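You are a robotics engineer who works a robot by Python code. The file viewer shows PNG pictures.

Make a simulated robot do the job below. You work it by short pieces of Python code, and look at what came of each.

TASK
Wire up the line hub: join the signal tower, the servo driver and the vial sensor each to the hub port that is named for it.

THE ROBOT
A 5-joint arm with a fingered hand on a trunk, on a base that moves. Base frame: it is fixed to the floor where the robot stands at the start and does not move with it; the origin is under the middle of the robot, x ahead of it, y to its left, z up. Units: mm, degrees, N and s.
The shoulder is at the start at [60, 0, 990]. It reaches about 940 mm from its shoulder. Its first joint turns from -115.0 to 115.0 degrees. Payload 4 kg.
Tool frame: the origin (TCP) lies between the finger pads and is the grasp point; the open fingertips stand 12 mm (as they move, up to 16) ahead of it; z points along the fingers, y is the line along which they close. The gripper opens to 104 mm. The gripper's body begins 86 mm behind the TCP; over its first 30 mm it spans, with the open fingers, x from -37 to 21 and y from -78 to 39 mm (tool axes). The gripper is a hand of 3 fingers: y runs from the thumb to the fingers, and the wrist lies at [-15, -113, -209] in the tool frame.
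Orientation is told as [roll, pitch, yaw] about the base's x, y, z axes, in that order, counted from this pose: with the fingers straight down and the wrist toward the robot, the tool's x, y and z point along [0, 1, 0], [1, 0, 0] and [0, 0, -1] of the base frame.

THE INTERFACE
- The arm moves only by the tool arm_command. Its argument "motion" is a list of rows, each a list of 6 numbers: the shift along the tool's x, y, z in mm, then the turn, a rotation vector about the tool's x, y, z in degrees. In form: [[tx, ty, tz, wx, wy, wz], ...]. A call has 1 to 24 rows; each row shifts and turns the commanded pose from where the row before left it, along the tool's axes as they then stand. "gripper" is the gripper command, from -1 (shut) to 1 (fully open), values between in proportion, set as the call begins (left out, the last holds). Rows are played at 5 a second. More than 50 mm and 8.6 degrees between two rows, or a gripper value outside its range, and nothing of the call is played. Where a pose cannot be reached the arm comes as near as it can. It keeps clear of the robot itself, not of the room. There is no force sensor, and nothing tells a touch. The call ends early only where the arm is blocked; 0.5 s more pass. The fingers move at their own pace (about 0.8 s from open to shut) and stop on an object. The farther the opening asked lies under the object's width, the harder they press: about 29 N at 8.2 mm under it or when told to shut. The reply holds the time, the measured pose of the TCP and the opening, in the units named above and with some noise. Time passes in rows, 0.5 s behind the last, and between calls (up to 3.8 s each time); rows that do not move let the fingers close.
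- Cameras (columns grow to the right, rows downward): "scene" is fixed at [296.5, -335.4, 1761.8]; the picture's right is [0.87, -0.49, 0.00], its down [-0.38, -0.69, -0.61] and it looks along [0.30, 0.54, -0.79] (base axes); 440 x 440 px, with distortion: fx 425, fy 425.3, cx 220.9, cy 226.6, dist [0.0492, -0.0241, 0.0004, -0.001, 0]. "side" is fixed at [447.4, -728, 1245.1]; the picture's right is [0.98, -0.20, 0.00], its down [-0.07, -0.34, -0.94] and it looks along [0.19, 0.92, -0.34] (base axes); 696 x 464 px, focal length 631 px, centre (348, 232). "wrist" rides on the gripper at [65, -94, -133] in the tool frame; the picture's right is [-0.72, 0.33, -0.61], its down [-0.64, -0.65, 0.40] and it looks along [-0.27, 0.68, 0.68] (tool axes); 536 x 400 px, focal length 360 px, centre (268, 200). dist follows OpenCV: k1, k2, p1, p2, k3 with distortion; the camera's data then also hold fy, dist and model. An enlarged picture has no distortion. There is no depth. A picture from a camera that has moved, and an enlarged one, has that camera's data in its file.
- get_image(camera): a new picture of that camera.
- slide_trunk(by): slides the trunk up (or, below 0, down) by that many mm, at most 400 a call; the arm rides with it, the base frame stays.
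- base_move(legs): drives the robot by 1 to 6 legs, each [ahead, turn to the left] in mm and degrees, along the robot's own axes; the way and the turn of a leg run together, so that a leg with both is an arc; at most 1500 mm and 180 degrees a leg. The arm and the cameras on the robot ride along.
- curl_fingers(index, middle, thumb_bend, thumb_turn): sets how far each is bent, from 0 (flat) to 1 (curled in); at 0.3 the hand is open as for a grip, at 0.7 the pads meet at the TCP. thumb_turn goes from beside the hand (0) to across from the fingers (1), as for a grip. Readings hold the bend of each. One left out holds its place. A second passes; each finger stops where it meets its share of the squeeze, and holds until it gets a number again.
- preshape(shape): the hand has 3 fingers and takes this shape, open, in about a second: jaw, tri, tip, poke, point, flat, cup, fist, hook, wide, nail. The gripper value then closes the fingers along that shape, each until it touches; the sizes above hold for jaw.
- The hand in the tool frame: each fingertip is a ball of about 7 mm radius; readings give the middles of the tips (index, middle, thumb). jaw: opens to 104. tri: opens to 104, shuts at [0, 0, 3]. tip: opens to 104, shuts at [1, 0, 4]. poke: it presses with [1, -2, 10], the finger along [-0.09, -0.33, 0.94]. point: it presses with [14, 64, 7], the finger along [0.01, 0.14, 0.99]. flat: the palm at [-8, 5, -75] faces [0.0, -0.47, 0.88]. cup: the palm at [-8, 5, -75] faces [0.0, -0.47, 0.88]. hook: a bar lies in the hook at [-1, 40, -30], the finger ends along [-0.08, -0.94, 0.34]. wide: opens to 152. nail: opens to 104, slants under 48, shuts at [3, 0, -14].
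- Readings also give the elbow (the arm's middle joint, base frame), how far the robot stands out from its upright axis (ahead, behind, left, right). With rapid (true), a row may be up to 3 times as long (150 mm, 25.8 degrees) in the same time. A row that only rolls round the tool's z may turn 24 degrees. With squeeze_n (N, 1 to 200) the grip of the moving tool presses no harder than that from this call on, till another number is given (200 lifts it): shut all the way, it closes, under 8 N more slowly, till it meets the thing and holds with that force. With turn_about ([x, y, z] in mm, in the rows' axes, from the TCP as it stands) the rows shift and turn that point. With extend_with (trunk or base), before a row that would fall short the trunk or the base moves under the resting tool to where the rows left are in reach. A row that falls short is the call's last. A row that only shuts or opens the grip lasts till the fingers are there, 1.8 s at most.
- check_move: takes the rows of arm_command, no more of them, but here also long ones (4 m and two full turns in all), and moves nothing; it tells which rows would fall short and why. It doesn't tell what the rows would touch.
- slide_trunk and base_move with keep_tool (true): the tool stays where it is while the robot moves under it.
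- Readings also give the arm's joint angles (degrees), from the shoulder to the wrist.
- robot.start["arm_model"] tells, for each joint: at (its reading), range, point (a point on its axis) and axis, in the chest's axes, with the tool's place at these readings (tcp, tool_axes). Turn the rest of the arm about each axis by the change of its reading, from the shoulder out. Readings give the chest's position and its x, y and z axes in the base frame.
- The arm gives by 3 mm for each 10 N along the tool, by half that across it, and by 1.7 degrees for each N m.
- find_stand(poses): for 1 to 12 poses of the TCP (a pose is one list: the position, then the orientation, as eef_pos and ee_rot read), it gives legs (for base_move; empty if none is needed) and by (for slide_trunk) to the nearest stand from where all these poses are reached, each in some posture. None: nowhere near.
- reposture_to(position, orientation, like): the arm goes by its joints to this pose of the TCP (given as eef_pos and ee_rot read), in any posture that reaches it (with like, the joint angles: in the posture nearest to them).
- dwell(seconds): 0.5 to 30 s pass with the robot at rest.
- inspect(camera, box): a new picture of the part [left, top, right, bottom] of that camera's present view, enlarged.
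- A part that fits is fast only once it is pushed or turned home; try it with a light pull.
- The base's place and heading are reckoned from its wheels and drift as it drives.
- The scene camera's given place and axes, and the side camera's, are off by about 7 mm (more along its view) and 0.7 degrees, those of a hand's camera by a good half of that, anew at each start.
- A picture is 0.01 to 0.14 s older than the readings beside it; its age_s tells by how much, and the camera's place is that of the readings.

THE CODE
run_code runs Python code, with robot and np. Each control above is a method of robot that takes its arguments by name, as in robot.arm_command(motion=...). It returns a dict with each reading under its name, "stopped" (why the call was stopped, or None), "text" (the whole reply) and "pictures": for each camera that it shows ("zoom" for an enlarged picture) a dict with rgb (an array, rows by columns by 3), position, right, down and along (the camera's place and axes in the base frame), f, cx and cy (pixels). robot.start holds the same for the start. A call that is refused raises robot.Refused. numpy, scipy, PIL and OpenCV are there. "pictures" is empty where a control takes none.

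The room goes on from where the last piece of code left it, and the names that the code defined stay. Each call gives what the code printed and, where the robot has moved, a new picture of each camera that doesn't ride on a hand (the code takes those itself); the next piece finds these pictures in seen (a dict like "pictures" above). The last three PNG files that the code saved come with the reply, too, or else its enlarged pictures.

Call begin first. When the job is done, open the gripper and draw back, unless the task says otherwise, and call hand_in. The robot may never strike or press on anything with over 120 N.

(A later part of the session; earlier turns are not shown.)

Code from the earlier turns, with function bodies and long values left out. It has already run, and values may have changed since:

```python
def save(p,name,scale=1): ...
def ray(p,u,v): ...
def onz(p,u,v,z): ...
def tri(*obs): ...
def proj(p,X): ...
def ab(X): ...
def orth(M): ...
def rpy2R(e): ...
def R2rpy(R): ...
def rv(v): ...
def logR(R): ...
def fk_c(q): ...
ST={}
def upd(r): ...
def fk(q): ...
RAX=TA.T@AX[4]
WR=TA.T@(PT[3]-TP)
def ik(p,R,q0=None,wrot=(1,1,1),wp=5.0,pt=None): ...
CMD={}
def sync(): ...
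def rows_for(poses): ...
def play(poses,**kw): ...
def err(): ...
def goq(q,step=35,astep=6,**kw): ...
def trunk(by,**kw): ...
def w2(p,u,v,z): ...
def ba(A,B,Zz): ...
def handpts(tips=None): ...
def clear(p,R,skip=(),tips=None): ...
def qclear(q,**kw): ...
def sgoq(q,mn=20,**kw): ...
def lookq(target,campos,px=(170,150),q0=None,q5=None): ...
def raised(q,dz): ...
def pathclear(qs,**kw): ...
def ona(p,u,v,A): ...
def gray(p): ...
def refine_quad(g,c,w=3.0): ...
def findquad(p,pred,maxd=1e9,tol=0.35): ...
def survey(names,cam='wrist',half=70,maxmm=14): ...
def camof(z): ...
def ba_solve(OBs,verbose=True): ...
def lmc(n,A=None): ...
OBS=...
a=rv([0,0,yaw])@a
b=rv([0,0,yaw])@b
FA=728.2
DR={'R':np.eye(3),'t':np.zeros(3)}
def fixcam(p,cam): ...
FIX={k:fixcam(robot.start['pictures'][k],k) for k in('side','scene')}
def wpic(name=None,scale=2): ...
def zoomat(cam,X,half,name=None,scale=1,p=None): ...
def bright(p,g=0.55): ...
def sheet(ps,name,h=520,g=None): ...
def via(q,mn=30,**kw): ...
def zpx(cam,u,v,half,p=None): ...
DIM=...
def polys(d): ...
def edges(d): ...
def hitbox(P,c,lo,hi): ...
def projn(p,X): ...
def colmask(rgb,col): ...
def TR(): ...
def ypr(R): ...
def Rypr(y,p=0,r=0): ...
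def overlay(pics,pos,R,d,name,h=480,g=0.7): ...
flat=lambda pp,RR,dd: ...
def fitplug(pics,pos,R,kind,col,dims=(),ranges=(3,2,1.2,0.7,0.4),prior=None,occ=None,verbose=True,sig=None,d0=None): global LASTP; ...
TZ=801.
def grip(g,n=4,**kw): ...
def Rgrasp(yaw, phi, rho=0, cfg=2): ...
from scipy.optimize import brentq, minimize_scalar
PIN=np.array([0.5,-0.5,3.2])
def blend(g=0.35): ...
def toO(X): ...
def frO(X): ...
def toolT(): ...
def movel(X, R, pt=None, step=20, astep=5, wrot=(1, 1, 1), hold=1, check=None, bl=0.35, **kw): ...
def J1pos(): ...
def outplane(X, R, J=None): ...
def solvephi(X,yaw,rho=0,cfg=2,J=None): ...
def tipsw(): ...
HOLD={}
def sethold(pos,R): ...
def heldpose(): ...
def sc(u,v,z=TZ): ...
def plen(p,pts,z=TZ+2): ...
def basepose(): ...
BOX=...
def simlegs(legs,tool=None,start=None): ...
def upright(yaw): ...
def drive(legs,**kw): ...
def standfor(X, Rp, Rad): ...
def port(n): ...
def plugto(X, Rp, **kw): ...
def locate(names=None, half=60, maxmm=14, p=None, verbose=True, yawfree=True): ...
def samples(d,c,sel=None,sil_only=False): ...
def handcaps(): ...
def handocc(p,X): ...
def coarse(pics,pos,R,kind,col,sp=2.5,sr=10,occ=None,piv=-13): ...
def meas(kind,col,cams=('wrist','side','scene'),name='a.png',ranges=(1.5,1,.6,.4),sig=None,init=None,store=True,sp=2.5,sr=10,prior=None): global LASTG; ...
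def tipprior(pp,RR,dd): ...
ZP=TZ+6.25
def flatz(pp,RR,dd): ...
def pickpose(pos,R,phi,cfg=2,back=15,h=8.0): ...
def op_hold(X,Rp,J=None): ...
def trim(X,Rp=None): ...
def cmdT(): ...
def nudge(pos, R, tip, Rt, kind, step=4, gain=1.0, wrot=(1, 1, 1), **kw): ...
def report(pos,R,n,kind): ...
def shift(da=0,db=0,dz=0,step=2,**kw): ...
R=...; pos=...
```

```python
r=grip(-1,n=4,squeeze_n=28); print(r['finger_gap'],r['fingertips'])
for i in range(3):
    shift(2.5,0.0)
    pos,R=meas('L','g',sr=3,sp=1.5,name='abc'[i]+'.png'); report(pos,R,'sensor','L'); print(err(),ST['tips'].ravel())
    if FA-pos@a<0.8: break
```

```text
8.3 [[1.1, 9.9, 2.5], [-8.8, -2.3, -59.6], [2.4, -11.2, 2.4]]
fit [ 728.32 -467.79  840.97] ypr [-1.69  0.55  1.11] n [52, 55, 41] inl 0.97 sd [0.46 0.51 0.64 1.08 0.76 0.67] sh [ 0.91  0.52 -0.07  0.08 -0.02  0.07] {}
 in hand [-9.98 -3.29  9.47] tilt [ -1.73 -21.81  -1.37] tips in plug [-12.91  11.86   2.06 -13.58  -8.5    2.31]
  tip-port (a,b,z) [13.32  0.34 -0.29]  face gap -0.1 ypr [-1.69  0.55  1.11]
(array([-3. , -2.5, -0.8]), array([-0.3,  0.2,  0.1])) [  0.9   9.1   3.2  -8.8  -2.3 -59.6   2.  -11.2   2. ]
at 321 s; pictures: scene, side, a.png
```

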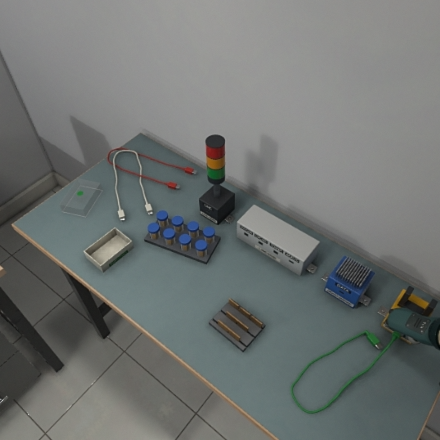

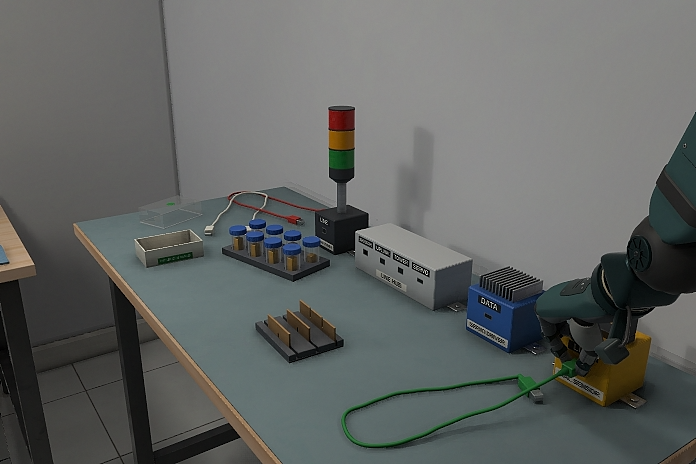

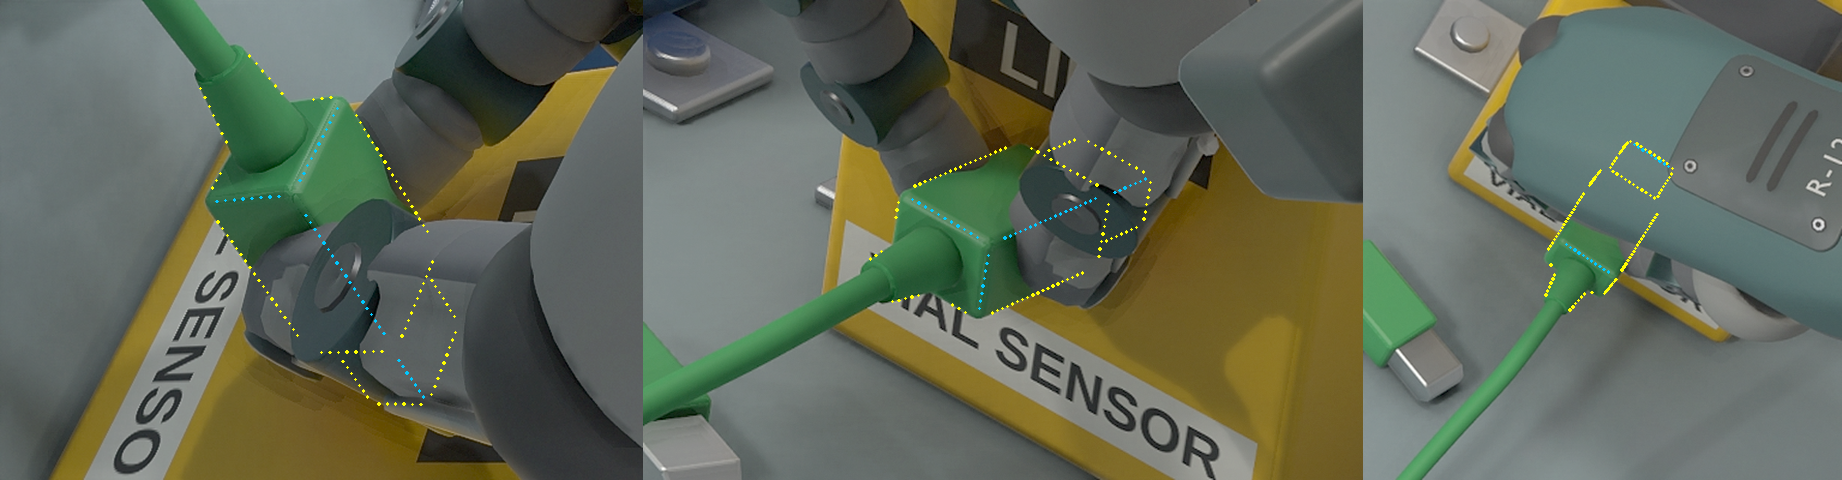

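```python
shift(1.5); pos,R=meas('L','g',sr=0,name=None); report(pos,R,'sensor','L')
shift(-5,0.5); print(err())
r=grip(-1,n=4,squeeze_n=2); print(r['finger_gap'])
shift(-4); print(err(),ST['tips'].ravel())
pos,R=meas('L','g',sr=3,sp=1.5,init=(port('sensor'),Rypr(0)),name='a.png'); report(pos,R,'sensor','L')
r=grip(-0.35,squeeze_n=13); print(r['finger_gap'])
shift(-12,0,25,step=10); shift(-50,0,30,step=20)
pos,R=meas('L','g',sr=3,sp=1.5,init=(port('sensor'),Rypr(0)),name='b.png',store=False); report(pos,R,'sensor','L')
```

```text
fit [ 728.39 -467.75  840.9 ] ypr [-1.46  0.74  1.28] n [50, 53, 41] inl 0.97 sd [0.46 0.5  0.64 1.12 0.77 0.66] sh [ 1.01  0.62 -0.07  0.06 -0.04  0.09] {}
 in hand [-9.7  -3.22  9.47] tilt [ -1.6  -22.09  -1.08] tips in plug [-12.6   11.85   2.03 -13.36  -8.49   2.38]
  tip-port (a,b,z) [13.38  0.44 -0.4 ]  face gap -0.2 ypr [-1.46  0.74  1.28]
(array([-0.1, -2. , -1.2]), array([-0.3,  0.1,  0. ]))
9.9
(array([ 2.3,  0.3, -0.7]), array([-0.3, -0.1, -0. ])) [  1.4  11.3   4.4  -9.4  -2.3 -51.5  -1.1 -14.4   3.1]
fit [ 728.76 -468.06  840.88] ypr [-0.31 -0.5   1.11] n [59, 58, 45] inl 0.96 sd [0.44 0.46 0.58 0.91 0.63 0.53] sh [ 0.84 -0.31  0.09  0.11 -0.07  0.02] {}
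 in hand [-11.71  -4.71  10.36] tilt [ -0.47 -20.67  -1.5 ] tips in plug [-14.65  15.73   1.34 -12.32  -9.98   2.81]
  tip-port (a,b,z) [13.76  0.39 -0.14]  face gap -0.6 ypr [-0.31 -0.5   1.11]
32.4
fit [ 729.13 -467.63  840.48] ypr [-0.6  -0.39  0.15] n [103, 123] inl 0.98 sd [0.94 1.17 0.89 0.65 0.46 0.41] sh [ 1.21  0.8  -0.17  0.17] {}
  tip-port (a,b,z) [14.13  0.75 -0.56]  face gap -0.9 ypr [-0.6  -0.39  0.15]
at 329 s; pictures: scene, side, a.png, b.png
```

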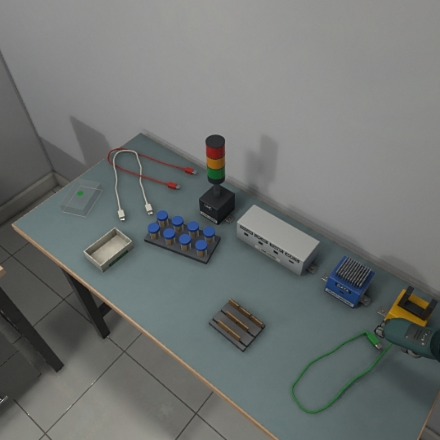

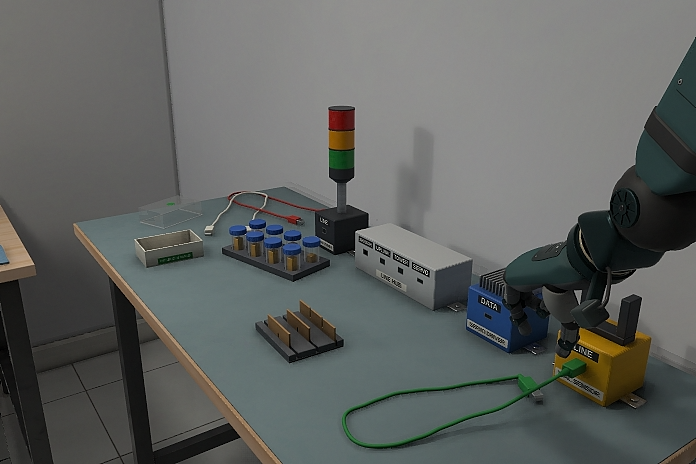

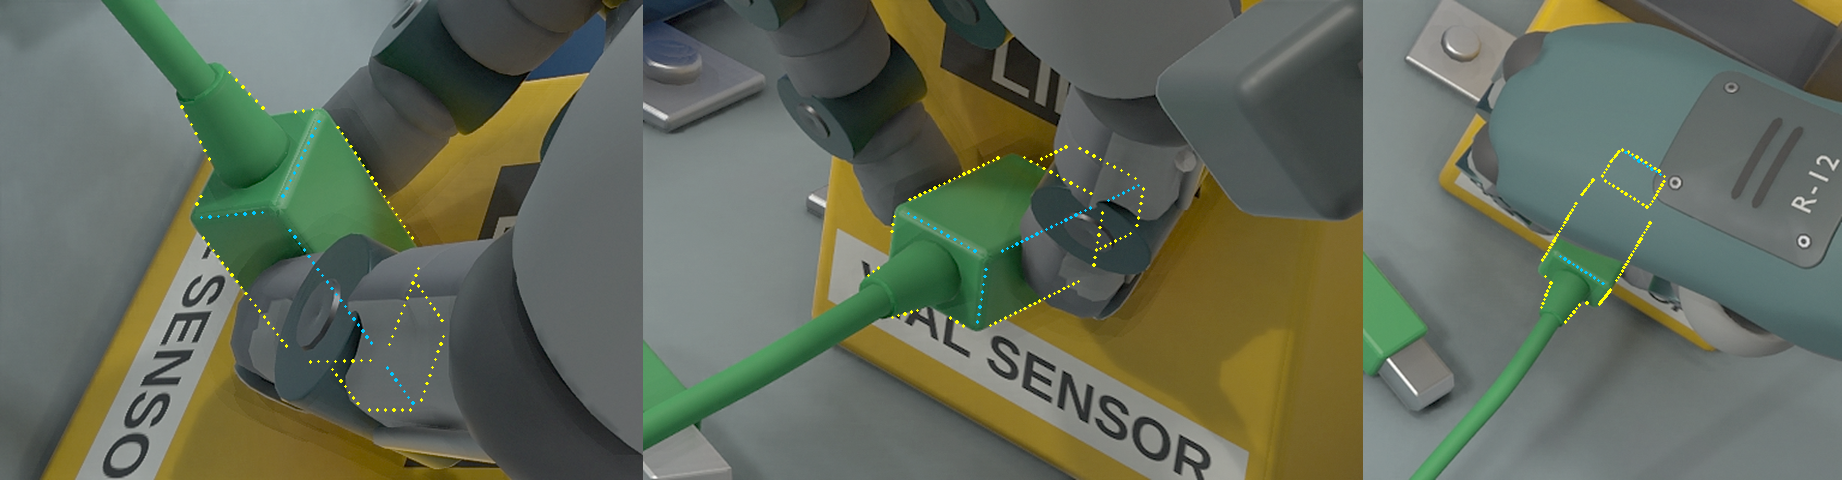

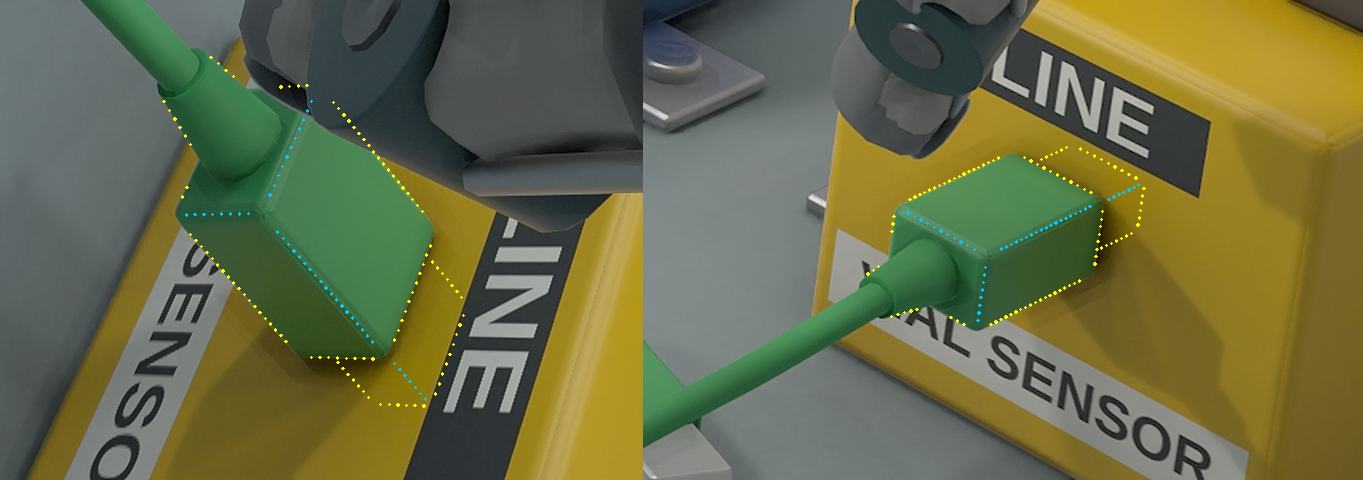

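```python
sync(); movel(ba(560,-520,980),upright(60),check=(15,()))
def findplug(X,yaw,kind,col,cams=('wrist','side','scene'),name='a.png',sp=5,sr=12,sig=None):
    X=np.array(X,float); X[2]=ZP
    return meas(kind,col,cams=cams,init=(X,Rypr(yaw)),name=name,store=False,sp=sp,sr=sr,prior=flatz,sig=sig,ranges=(2,1.2,.7,.4))
z=zoomat('scene',ba(560,-400,810),80,'b.png',2)
g1=findplug(ba(668,-440,0),-118,'L','g',cams=('side','scene'))
```

```text
fit [ 678.06 -444.25  807.45] ypr [-112.14    0.06    0.56] n [133, 163] inl 0.95 sd [0.38 0.38 0.39 0.75 0.3  0.25] sh [ 0.01  0.14 -0.04 -0.05] {}
at 332 s; pictures: scene, side, b.png, a.png
```

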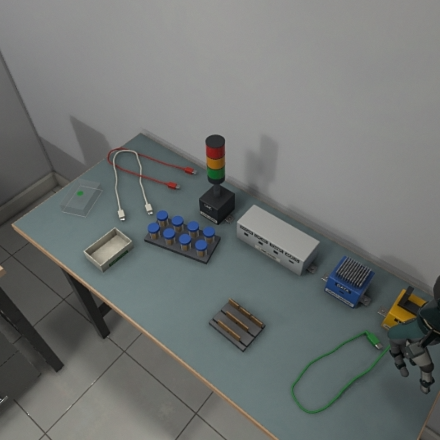

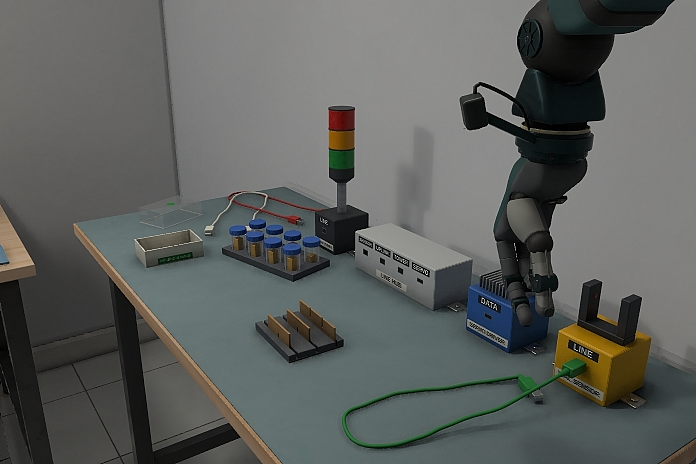

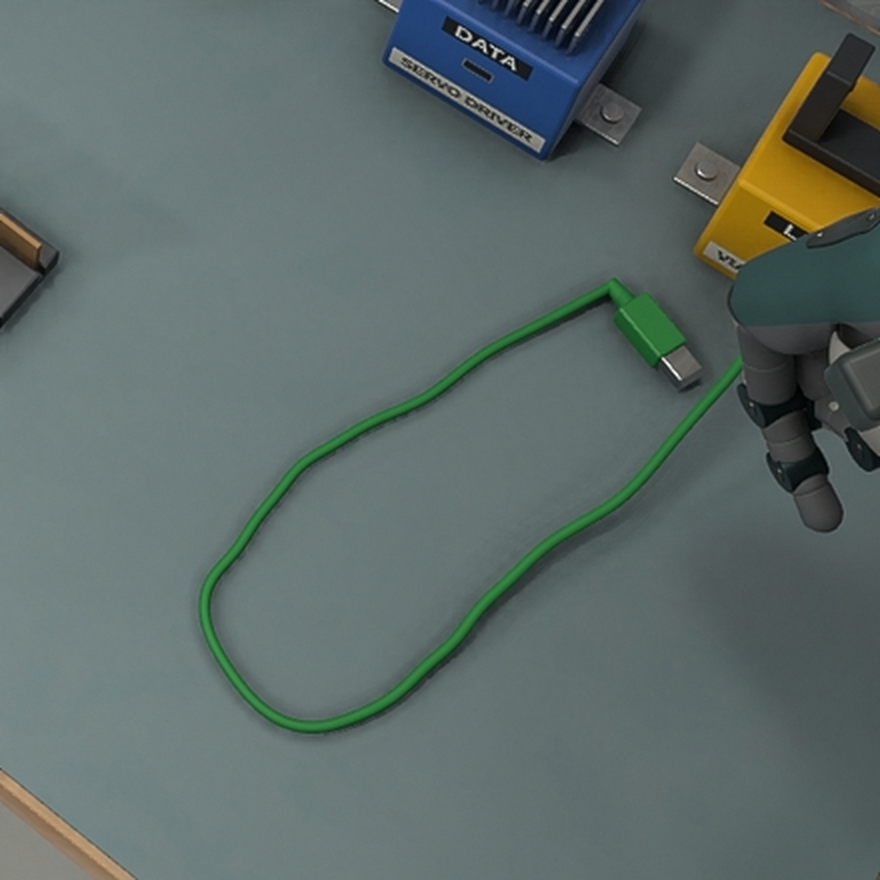

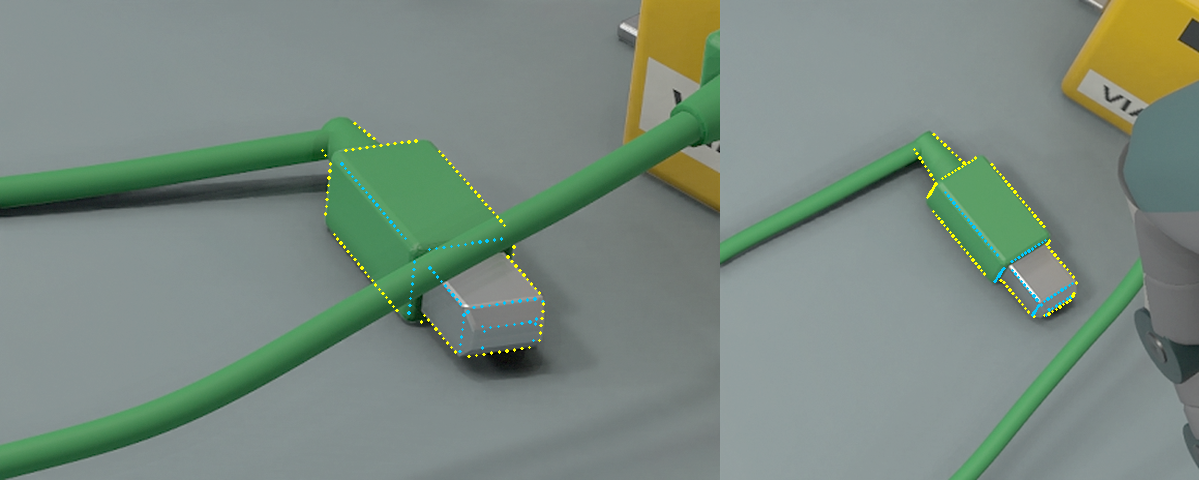

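```python
pts=[onz(z,u/2,v/2,zz) for u,v,zz in [(613,287,807),(570,310,806),(520,335,805),(470,365,804),(300,468,803),(205,600,803),(315,727,803),(480,610,805)]]
print([ab(x)[:2] for x in pts])
OBS['plug_sensor']=(690,728,-477,-460,848)
Xc=pts[0]+(pts[1]-pts[0])/np.linalg.norm(pts[1]-pts[0])*24; Xc[2]=TZ+7.3
dv=pts[0]-pts[2]; yc=np.degrees(np.arctan2(dv@b,dv@a)); print(ab(Xc),yc,solvephi(Xc,yc))
Rc=Rgrasp(yc,solvephi(Xc,yc))
grip(-0.55,squeeze_n=13)
movel(Xc+[0,0,70],Rc,check=(12,())); movel(Xc+[0,0,12],Rc,step=12,check=(5,('table',))); print(tipsw(),clear(*toolT(),skip=('table',)))
sheet([zoomat('wrist',Xc,90),zoomat('side',Xc,58)],'a.png',520,g=.6)
```

```text
[array([ 691.51, -411.31]), array([ 671.25, -401.74]), array([ 648.57, -390.36]), array([ 624.19, -380.18]), array([ 542.42, -346.99]), array([ 473.31, -345.22]), array([ 458.9 , -404.21]), array([ 536.35, -432.44])]
[ 669.84 -401.07  808.3 ] -26.0091490745011 -4.283193502806262
[[ 677.13 -383.58  820.1 ]
 [ 679.84 -409.24  869.94]
 [ 660.28 -417.65  820.99]] (18.9, 'kn', 'servo')
at 337 s; pictures: scene, side, a.png
```

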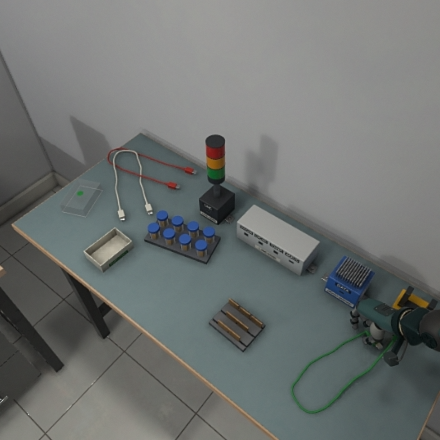

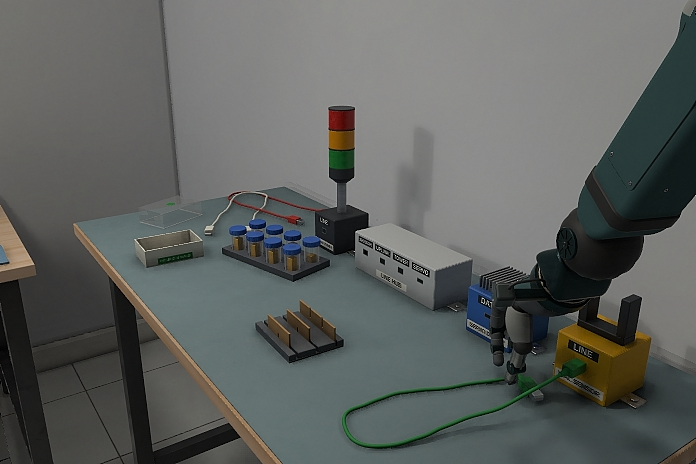

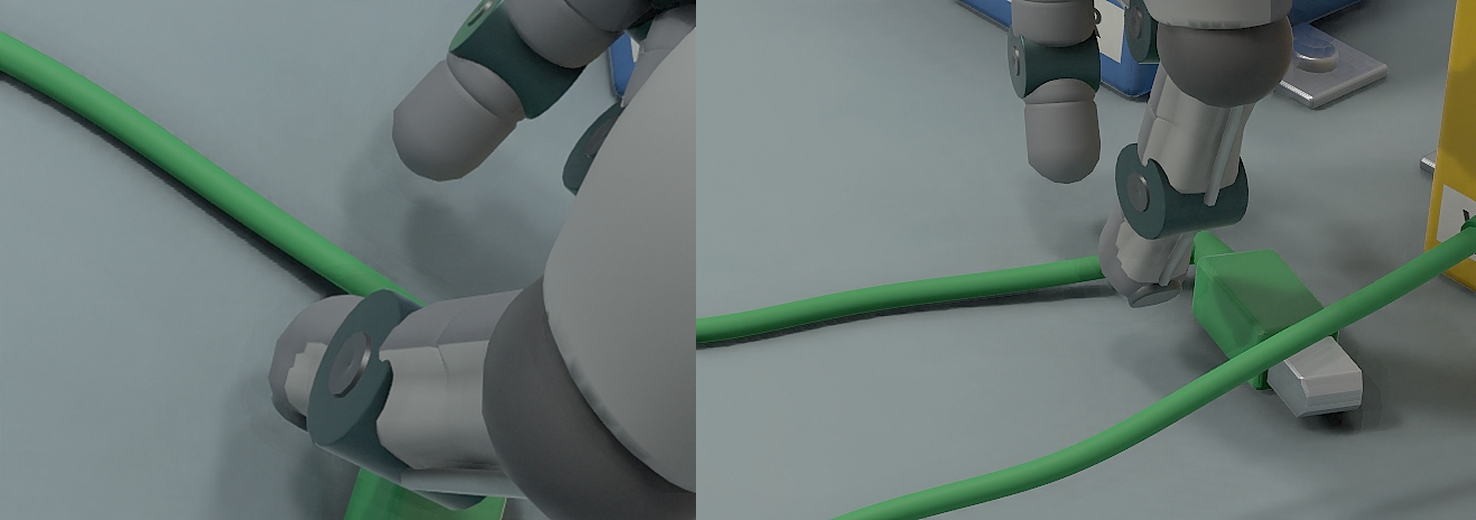

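```python
movel(Xc,Rc,step=5); print(tipsw())
r=grip(-1,n=8,squeeze_n=6); print(r['finger_gap'],r['fingertips'])
movel(Xc+ba(-15,6,4),Rc,step=5)
sheet([zoomat('wrist',Xc+ba(-15,6,4),90),zoomat('side',Xc,58)],'a.png',520,g=.6)
```

```text
[[ 677.04 -384.85  808.2 ]
 [ 679.76 -410.5   858.04]
 [ 660.19 -418.91  809.09]]
0.0 [[1.5, 0.5, 3.6], [-9.7, -2.5, -56.7], [0.2, -5.6, 4.9]]
at 344 s; pictures: scene, side, a.png
```

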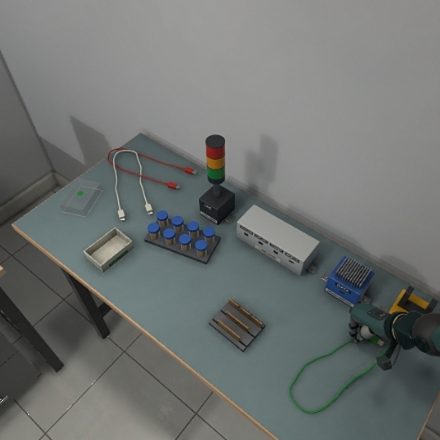

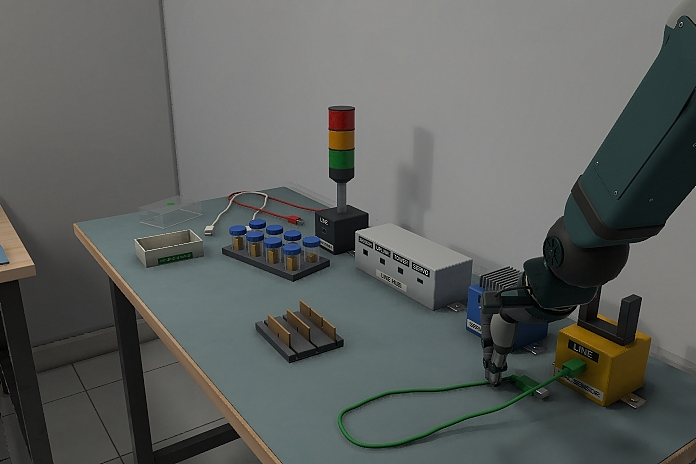

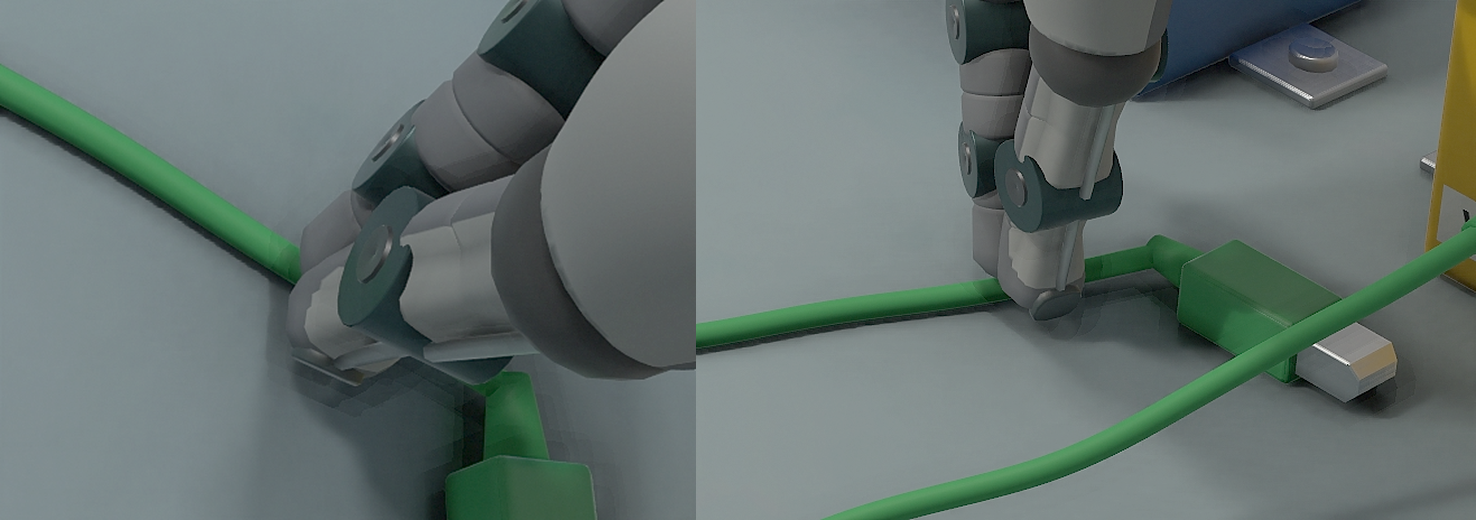

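```python
for t in [(610,-360),(560,-345)]:
    X=ba(*t,TZ+10); movel(X,Rgrasp(-15,solvephi(X,-15)),step=8,check=(10,('table',)))
z=zoomat('side',ba(600,-360,810),90,'a.png')
```

```text
at 351 s; pictures: scene, side, a.png
```

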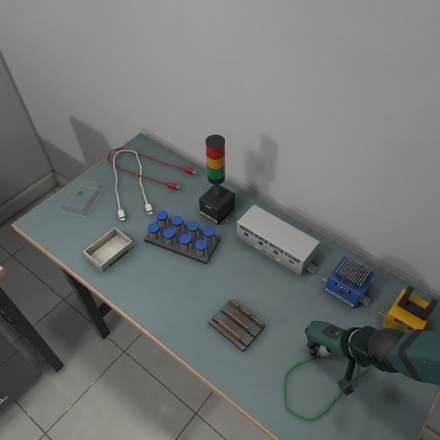

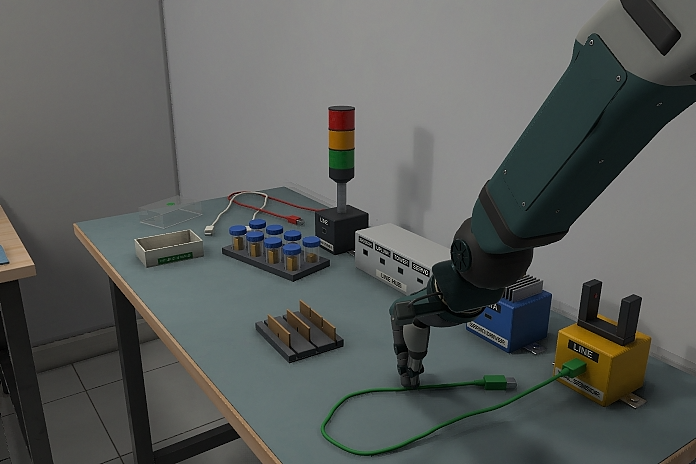

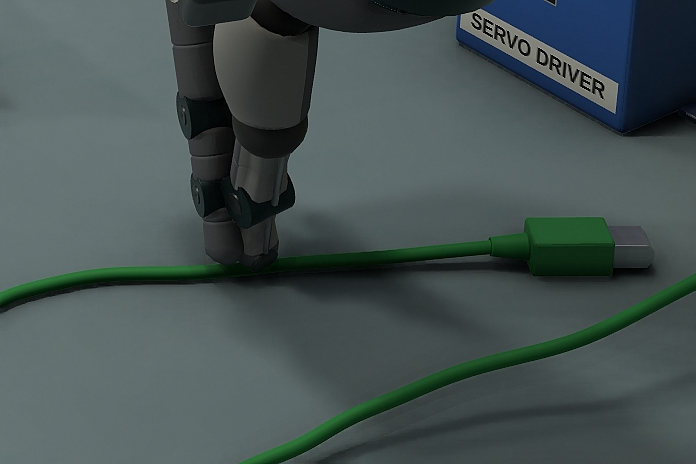

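```python
grip(-0.35,squeeze_n=13); shift(0,0,90,step=25)
g1=findplug(ab(onz(z,612,250,807))@TR().T,-35,'L','g',cams=('side','scene'))
for u,v in[(44,280),(0,312),(40,232)]:
    o,d=ray(FIX['side'],u,v); print([ab(o+d*t).round() for t in(900,1000,1100)])
q=lookq(ba(420,-560,100),ba(150,-640,1150),q0=[-110,0,120,60,0],px=(200,150),q5=0)
```

```text
fit [ 666.35 -409.49  807.13] ypr [-34.27   0.17  -0.73] n [160] inl 0.99 sd [0.62 0.93 0.49 0.69 0.51 0.79] sh [ 0.   -0.07] {}
[array([226., -19., 911.]), array([237.,  73., 874.]), array([248., 165., 837.])]
[array([170., -26., 884.]), array([175.,  66., 844.]), array([180., 157., 804.])]
[array([234.,   1., 969.]), array([245.,  95., 938.]), array([257., 190., 908.])]
look q [-111.     22.46  118.29   42.16   28.7 ] cam [ 300.14 -614.8  1153.04] tcp [ 361.29 -648.92  992.27] (170.1, 'tip0', 'table')
at 356 s; pictures: scene, side, a.png
```

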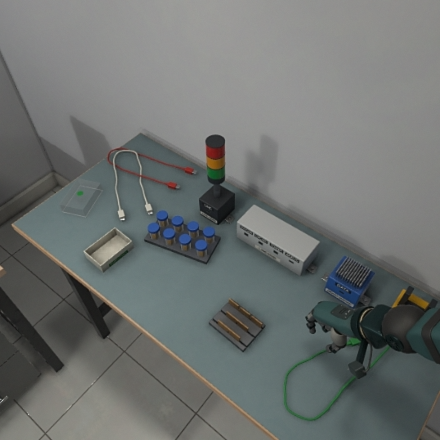

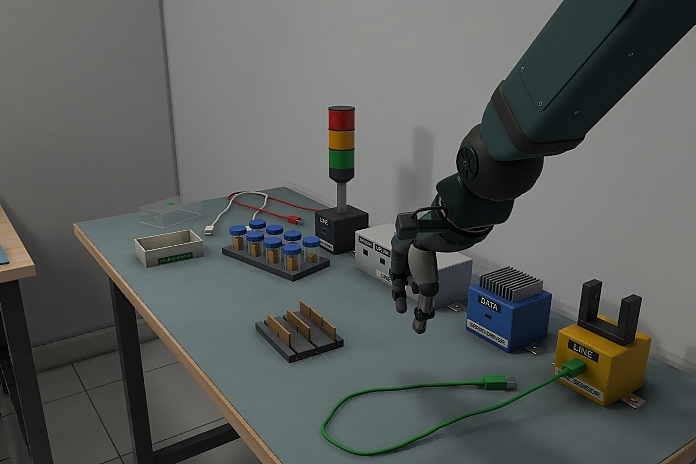

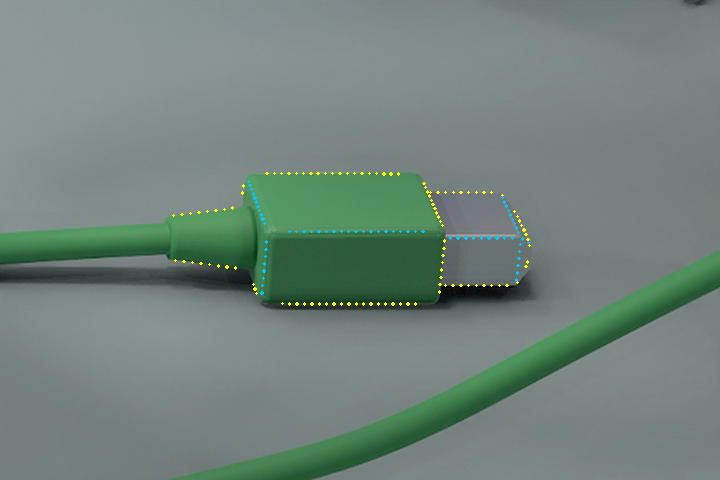

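```python
def fold(j1=0):
    sync(); q=np.array([j1,5,118,57,0.]); qs=[ST['q'],raised(ST['q'],120),np.r_[ST['q'][0],q[1:]],q]
    c=min(min(clear(*[(frO(p),DR['R'].T@R) for p,R in[fk(qa+(qb-qa)*t)]][0]) for t in np.linspace(.1,1,12)) for qa,qb in zip(qs[:-1],qs[1:])); print('fold clear',c)
    if c[0]<12: raise Exception('fold')
    for qq in qs[1:]: sync(); goq(qq,step=45,astep=8)
fold(-80)
legs=[(-78,0),(-410*np.radians(35),-35)]; simlegs(legs); drive(legs)
sync(); goq([-95,-5,125,50,0]); p=wpic('a.png'); print(ab(p['position']))
```

```text
fold clear (102.6, 'tip0', 'table')
end [ 108.18 -876.46  -45.78] min dist {'tabletop': 382, 'legR': 428, 'rwall': 447} 
stopped None [] base [ 109.21 -875.18  -45.98] q [-80.2   5.5 117.9  57.3   0.1] tool [ 429.39 -710.91 1113.6 ]
[ 293.49 -633.04 1301.42]
at 364 s; pictures: scene, side, a.png
```

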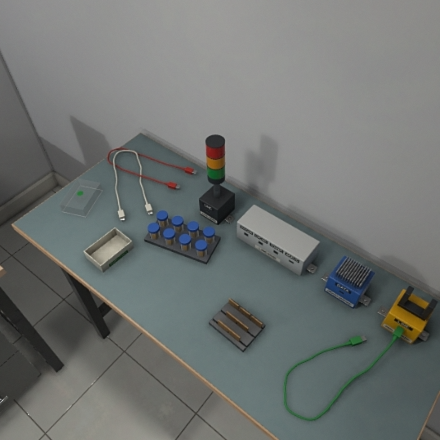

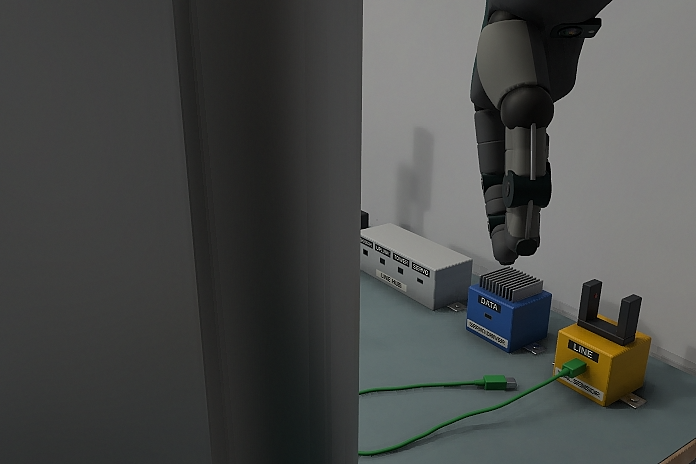

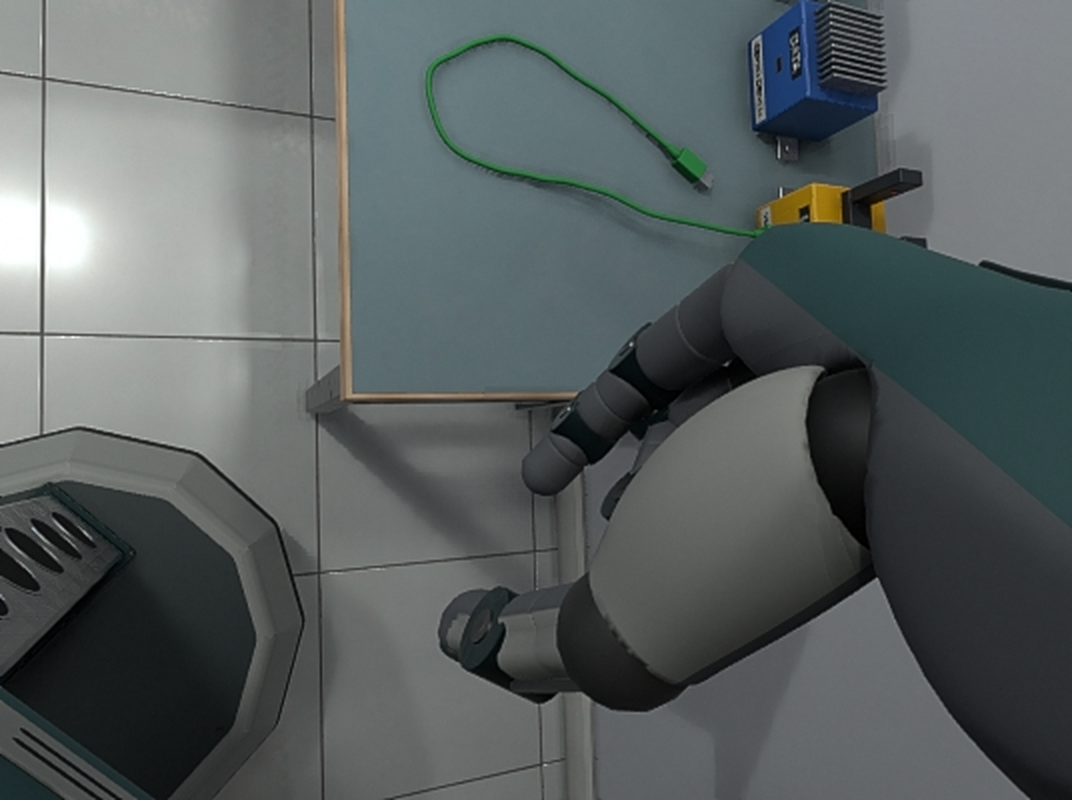

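```python
print('leg',w2(p,307,388,0),w2(p,307,413,0),'corner',w2(p,345,402,801))
P=basepose(); Rb=rv([0,0,-P[2]])
for zz in(200,280):
    print(zz,[(Rb@(w2(p,u,v,zz)-[P[0],P[1],0]))[:2].round() for u,v in[(78,427),(200,452),(280,523),(304,622),(278,722),(55,483),(135,552),(2,683)]])
def bestJ(n,Rw=660,cl=335):
    out=[]
    for phi in np.arange(20,60,1.):
        R=Rgrasp(0,phi); X=port(n)-a*15+[0,0,2]; w=X-R@PIN+R@WR; h=R@RAX; h[2]=0; h/=np.linalg.norm(h)
        J=ab(w-h*Rw)[:2]; hh=ab(h)[:2]; B=J-60*hh
        dl=np.hypot(max(395-B[0],0),max(-575-B[1],B[1]+530,0))
        if dl>cl: out.append((phi,round(float(np.degrees(np.arctan2(hh[1],hh[0]))),1),J.round(),B.round(),round(float(dl))))
    return out[:2]
for n in('SENSOR','tower','TOWER','SERVO'): print(n,bestJ(n),bestJ(n,675,320))
```

```text
leg [ 420.42 -525.49    0.  ] [ 419.72 -568.98    0.  ] corner [ 366.92 -601.32  801.  ]
200 [array([-201.,  199.]), array([-73., 277.]), array([ 75., 278.]), array([199., 200.]), array([270.,  80.]), array([-167.,  131.]), array([-35., 129.]), array([-29., -78.])]
280 [array([-189.,  207.]), array([-71., 278.]), array([ 66., 279.]), array([181., 207.]), array([247.,  96.]), array([-158.,  144.]), array([-35., 142.]), array([-31., -50.])]
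SENSOR [(np.float64(47.0), 45.9, array([ 109., -618.]), array([  67., -661.]), 339), (np.float64(48.0), 45.4, array([ 102., -614.]), array([  60., -657.]), 345)] [(np.float64(42.0), 48.4, array([ 134., -649.]), array([  95., -694.]), 323), (np.float64(43.0), 47.9, array([ 127., -645.]), array([  87., -689.]), 329)]
tower [(np.float64(49.0), 45.0, array([  96., -478.]), array([  54., -520.]), 342), (np.float64(50.0), 44.5, array([  90., -474.]), array([  47., -516.]), 348)] [(np.float64(45.0), 46.8, array([ 112., -503.]), array([  71., -547.]), 324), (np.float64(46.0), 46.3, array([ 105., -499.]), array([  64., -543.]), 331)]
TOWER [(np.float64(37.0), 51.4, array([ 186., -756.]), array([ 149., -803.]), 336), (np.float64(38.0), 50.8, array([ 177., -751.]), array([ 139., -798.]), 339)] [(np.float64(20.0), 65.6, array([ 376., -855.]), array([ 351., -910.]), 337), (np.float64(21.0), 64.6, array([ 362., -850.]), array([ 336., -904.]), 334)]
SERVO [(np.float64(20.0), 65.6, array([ 382., -889.]), array([ 358., -944.]), 371), (np.float64(21.0), 64.6, array([ 368., -884.]), array([ 342., -939.]), 367)] [(np.float64(20.0), 65.6, array([ 376., -903.]), array([ 351., -958.]), 385), (np.float64(21.0), 64.6, array([ 362., -898.]), array([ 336., -952.]), 382)]
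at 364 s; pictures: none, as the robot has not moved
```

```python
BOX['legR']=(418,860,-571,-524); BOX['legL']=(418,860,465,512)
def route(tgt,hd,back=None):
    # turn, drive, turn to base pose (tgt,hd)
    P=basepose(); v=np.array(tgt)-P[:2]; d=np.linalg.norm(v); h=np.degrees(np.arctan2(v[1],v[0])); w=lambda x:(x+180)%360-180
    opts=[[(0,w(h-P[2])),(d,0),(0,w(hd-h))],[(0,w(h+180-P[2])),(-d,0),(0,w(hd-h-180))]]
    if back is None: back=abs(opts[1][0][1])+abs(opts[1][2][1])<abs(opts[0][0][1])+abs(opts[0][2][1])
    return opts[int(back)]
def standJ(n,phi,Rw,hd):
    R=Rgrasp(0,phi); X=port(n)-a*20+[0,0,2]; w=X-R@PIN+R@WR; h=R@RAX; h[2]=0; h/=np.linalg.norm(h)
    J=ab(w-h*Rw)[:2]; B=J-60*np.array([np.cos(np.radians(hd)),np.sin(np.radians(hd))]); print('J1',J,'base',B); return B
B=standJ('SENSOR',41,660,-25)
sync(); goq([-90,-5,125,55,0])
legs=route(B,-25); print(legs); simlegs(legs); drive(legs)
r=trunk(-45); print(ST['cp'])
def tolook(target,campos,px=(170,150),q5=0,q0=None,mn=25):
    q=lookq(toO(target),toO(campos),px=px,q5=q5,q0=q0); via(q,mn=mn)
_clear0=clear
def pathclear(qs,**kw):
    best=(1e9,)
    for qa,qb in zip(qs[:-1],qs[1:]):
        for t in np.linspace(0.03,1,25):
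            p,R=fk(qa+(qb-qa)*t); best=min(best,clear(frO(p),DR['R'].T@R,**kw))
    return best
X=ba(600,-330,940); movel(X,Rgrasp(-10,solvephi(X,-10)),check=(20,()))
locate(); wpic('a.png')
```

```text
J1 [ 147.26 -642.09] base [  92.88 -616.74]
[(0, np.float64(-40.40420709732598)), (np.float64(-258.95480374281675), 0), (0, np.float64(61.384703868106726))]
end [  92.88 -616.74  -25.  ] min dist {'tabletop': 274, 'legR': 328} 
stopped None [] base [  90.97 -619.8   -25.18] q [-90.1  -5.  125.   54.8   0. ] tool [ 269.23 -350.9  1137.6 ]
[ 321.  -536.  1135.2]
locate ['pSENSOR', 'pUPLINK', 'pTOWER', 'pSERVO', 'lSENSOR', 'lUPLINK', 'lTOWER', 'lSERVO', 'pservo', 'ptower'] shift [ 3.94 -2.86 -0.64] yaw -0.25 res [0.22 0.16 0.3  0.89 0.22 0.22 0.2  0.24 0.93 0.74]
at 377 s; pictures: scene, side, a.png
```

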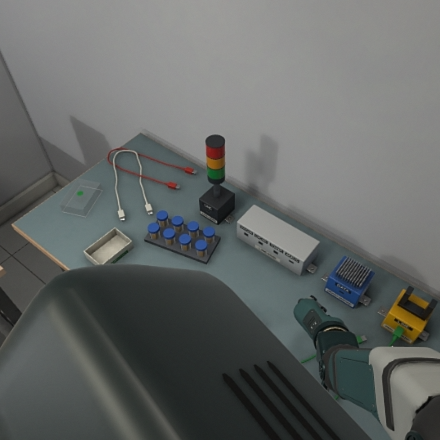

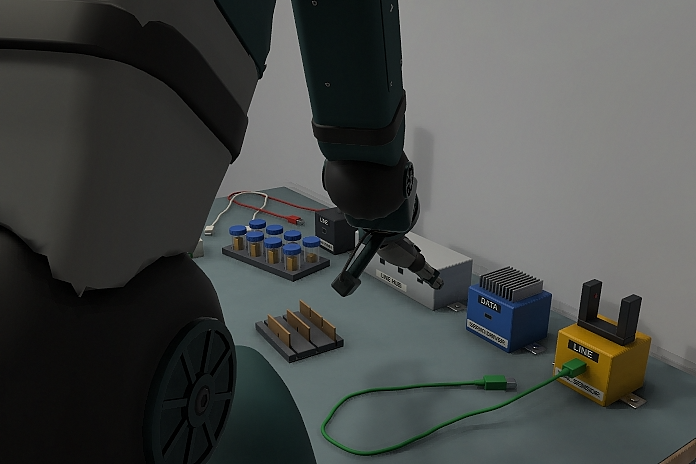

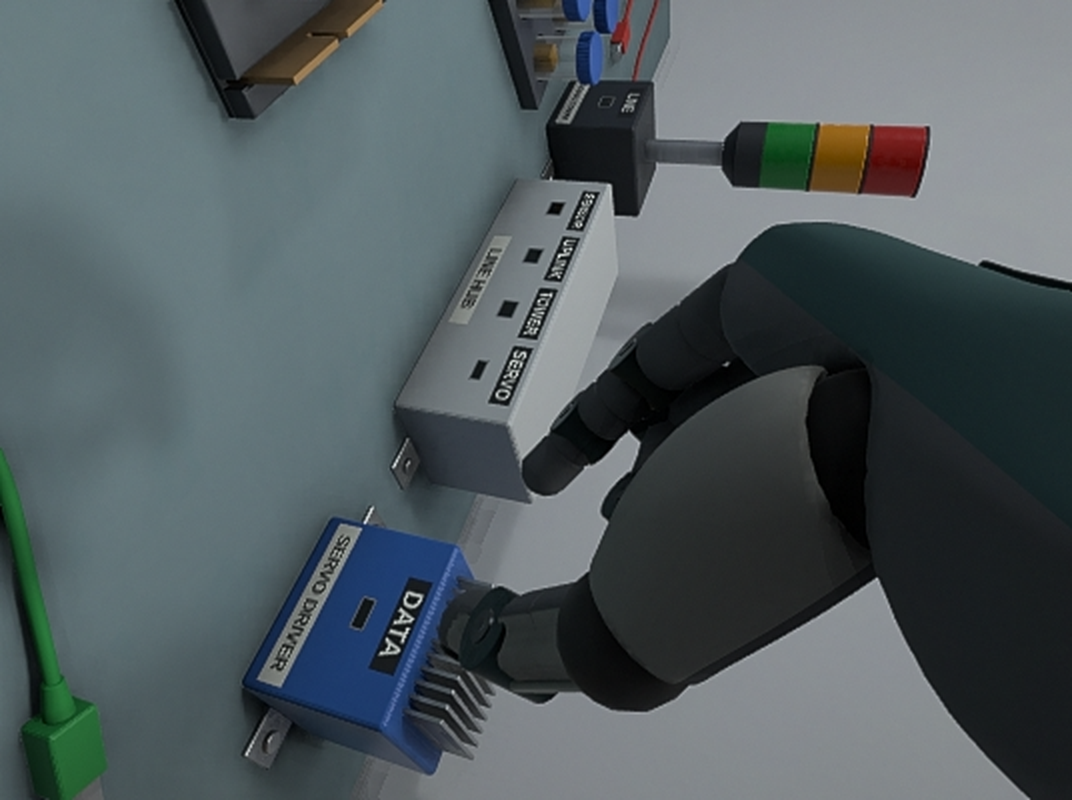

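```python
def approach(pos,R,phi,kind,col,cfg=2,back=16,hover=28,op=-0.3,skip=(),mn=8,cams=('wrist','side','scene')):
    Xg,Rg=pickpose(pos,R,phi,cfg,back); grip(op,squeeze_n=13)
    movel(Xg+[0,0,hover+40],Rg,check=(mn,skip)); movel(Xg+[0,0,hover],Rg,check=(mn,('table',)+tuple(skip)))
    pos,R=findplug(pos,ypr(R)[0],kind,col,cams=('wrist',),sp=3,sr=5,sig=0.01,name='a.png')
    return pos,R
def descend(pos,R,phi,cfg=2,back=16,h=8.0,skip=(),mn=3):
    Xg,Rg=pickpose(pos,R,phi,cfg,back,h)
    movel(Xg+[0,0,7],Rg,step=8,check=(mn,('table',)+tuple(skip))); movel(Xg,Rg,step=4,check=(mn,('table',)+tuple(skip))); sethold(pos,R); print('tips',tipsw()[[0,2]].ravel(),err())
    return Xg,Rg
pos,R=approach(*g1,44,'L','g')
Xg,Rg=descend(pos,R,44)
r=grip(-1,n=8,squeeze_n=8); r=grip(-0.5); 
pos,R=findplug(pos,ypr(R)[0]+6,'L','g',cams=('wrist',),sp=3,sr=8,sig=.01,name='b.png')
```

```text
skew 15.3
fit [ 666.48 -409.87  807.34] ypr [-34.5   -0.13   0.17] n [149] inl 0.98 sd [0.64 0.44 0.33 0.65 0.37 0.62] sh [-0. -0.] {}
skew 15.5
tips [ 661.78 -377.98  808.09  644.2  -425.55  808.87] (array([-0.5, -0.3, -0.1]), array([0.1, 0.1, 0. ]))
fit [ 666.68 -408.26  807.4 ] ypr [-31.47   0.53   0.41] n [50] inl 0.98 sd [0.99 0.95 0.42 0.94 0.85 1.95] sh [-0. -0.] {}
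at 386 s; pictures: scene, side, a.png, b.png
```

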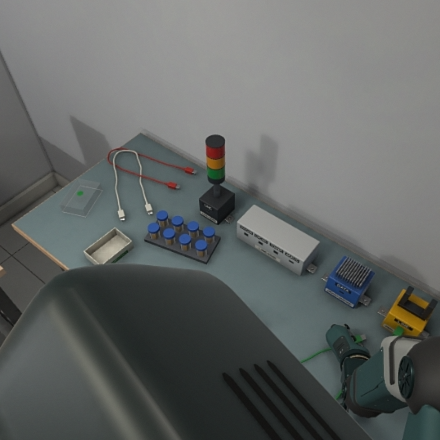

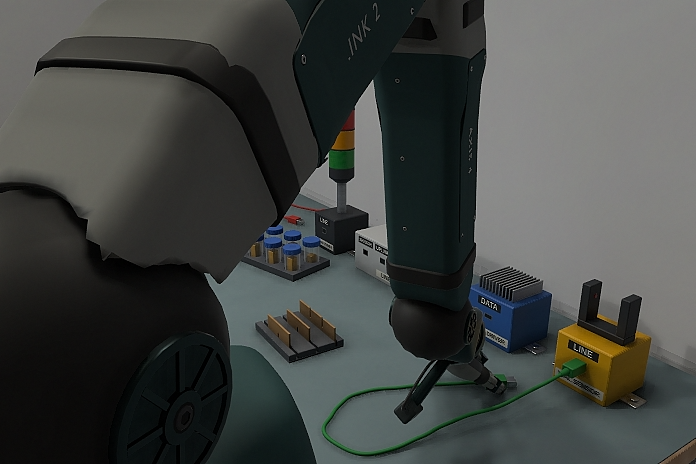

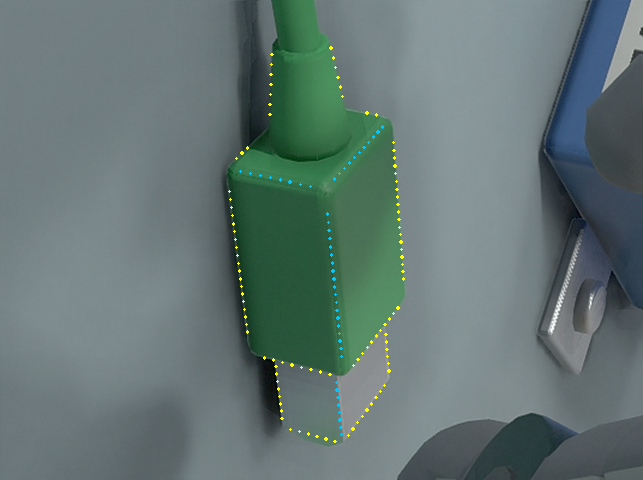

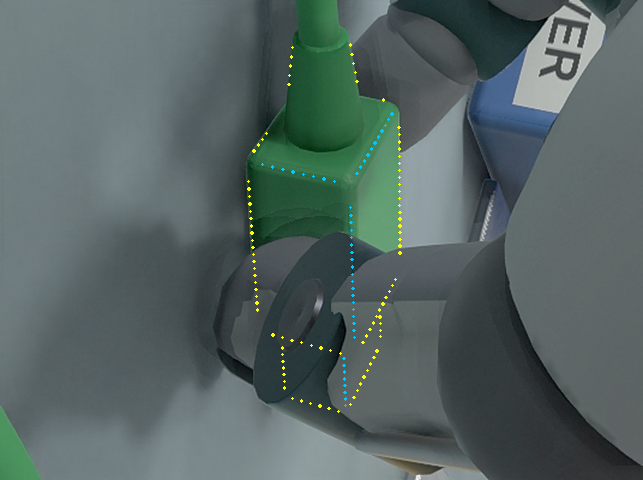

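```python
def yawfor(X,phi,y0,cfg=2): return brentq(lambda y: outplane(X,Rgrasp(y,phi,0,cfg)),y0-60,y0+60)
def sweep(Xa,Xb,pa,pb,y0,cfg=2,skip=(),mn=3):
    n=max(1,int(np.ceil(abs(pb-pa)/5)),int(np.linalg.norm(Xb-Xa)/10)); poses=[]; q=ST['q']; y=y0
    for i in range(n):
        t=(i+1)/n; X=Xa+(Xb-Xa)*t; ph=pa+(pb-pa)*t; y=yawfor(X,ph,y,cfg)
        q,e1,e2=ik(toO(X),DR['R']@Rgrasp(y,ph,0,cfg),q0=q,pt=PIN); poses.append(fk(q))
        if np.linalg.norm(e1)>1 or np.linalg.norm(e2)>2: raise Exception('sweep reach %s %s %s'%(q,e1,e2))
    c=min(clear(frO(p),DR['R'].T@RR,skip=('table',)+tuple(skip)) for p,RR in poses)
    if c[0]<mn: raise Exception('clearance %s'%(c,))
    fine=[];pp,Rp=CMD['p'],CMD['R']
    for p,RR in poses:
        m=int(np.ceil(np.linalg.norm(logR(RR@Rp.T))/5))
        for j in range(1,m+1): fine.append((pp+(p-pp)*j/m,rv(logR(RR@Rp.T)*j/m)@Rp))
        pp,Rp=p,RR
    play(fine+[fine[-1]]); blend(); return y
def gpoint(pos,R,back=16,h=8.0):
    X=pos-R[:,0]*back; X[2]=TZ+h; return X
X1=gpoint(pos,R); y=ypr(R)[0]; ph1=solvephi(X1,y); print(ph1)
grip(-0.35); sweep(Xg,X1,44,ph1,y+8)
r=grip(-1,n=10,squeeze_n=4); print(r['finger_gap'])
y=sweep(X1,X1,ph1,46,y); print(y)
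sheet([zoomat('wrist',X1,80),zoomat('side',X1,42)],'b.png',480,g=.6)
grip(-0.4,squeeze_n=13)
pos,R=findplug(X1+Rypr(y)[:,0]*16,y,'L','g',cams=('wrist',),sp=3,sr=8,sig=.01,name='a.png')
```

```text
27.23596632835818
8.3
-17.851011982714866
fit [ 668.83 -410.33  807.57] ypr [-32.37   0.66   0.64] n [48] inl 0.98 sd [1.03 1.03 0.43 0.99 0.79 1.91] sh [-0. -0.] {}
at 396 s; pictures: scene, side, b.png, a.png
```

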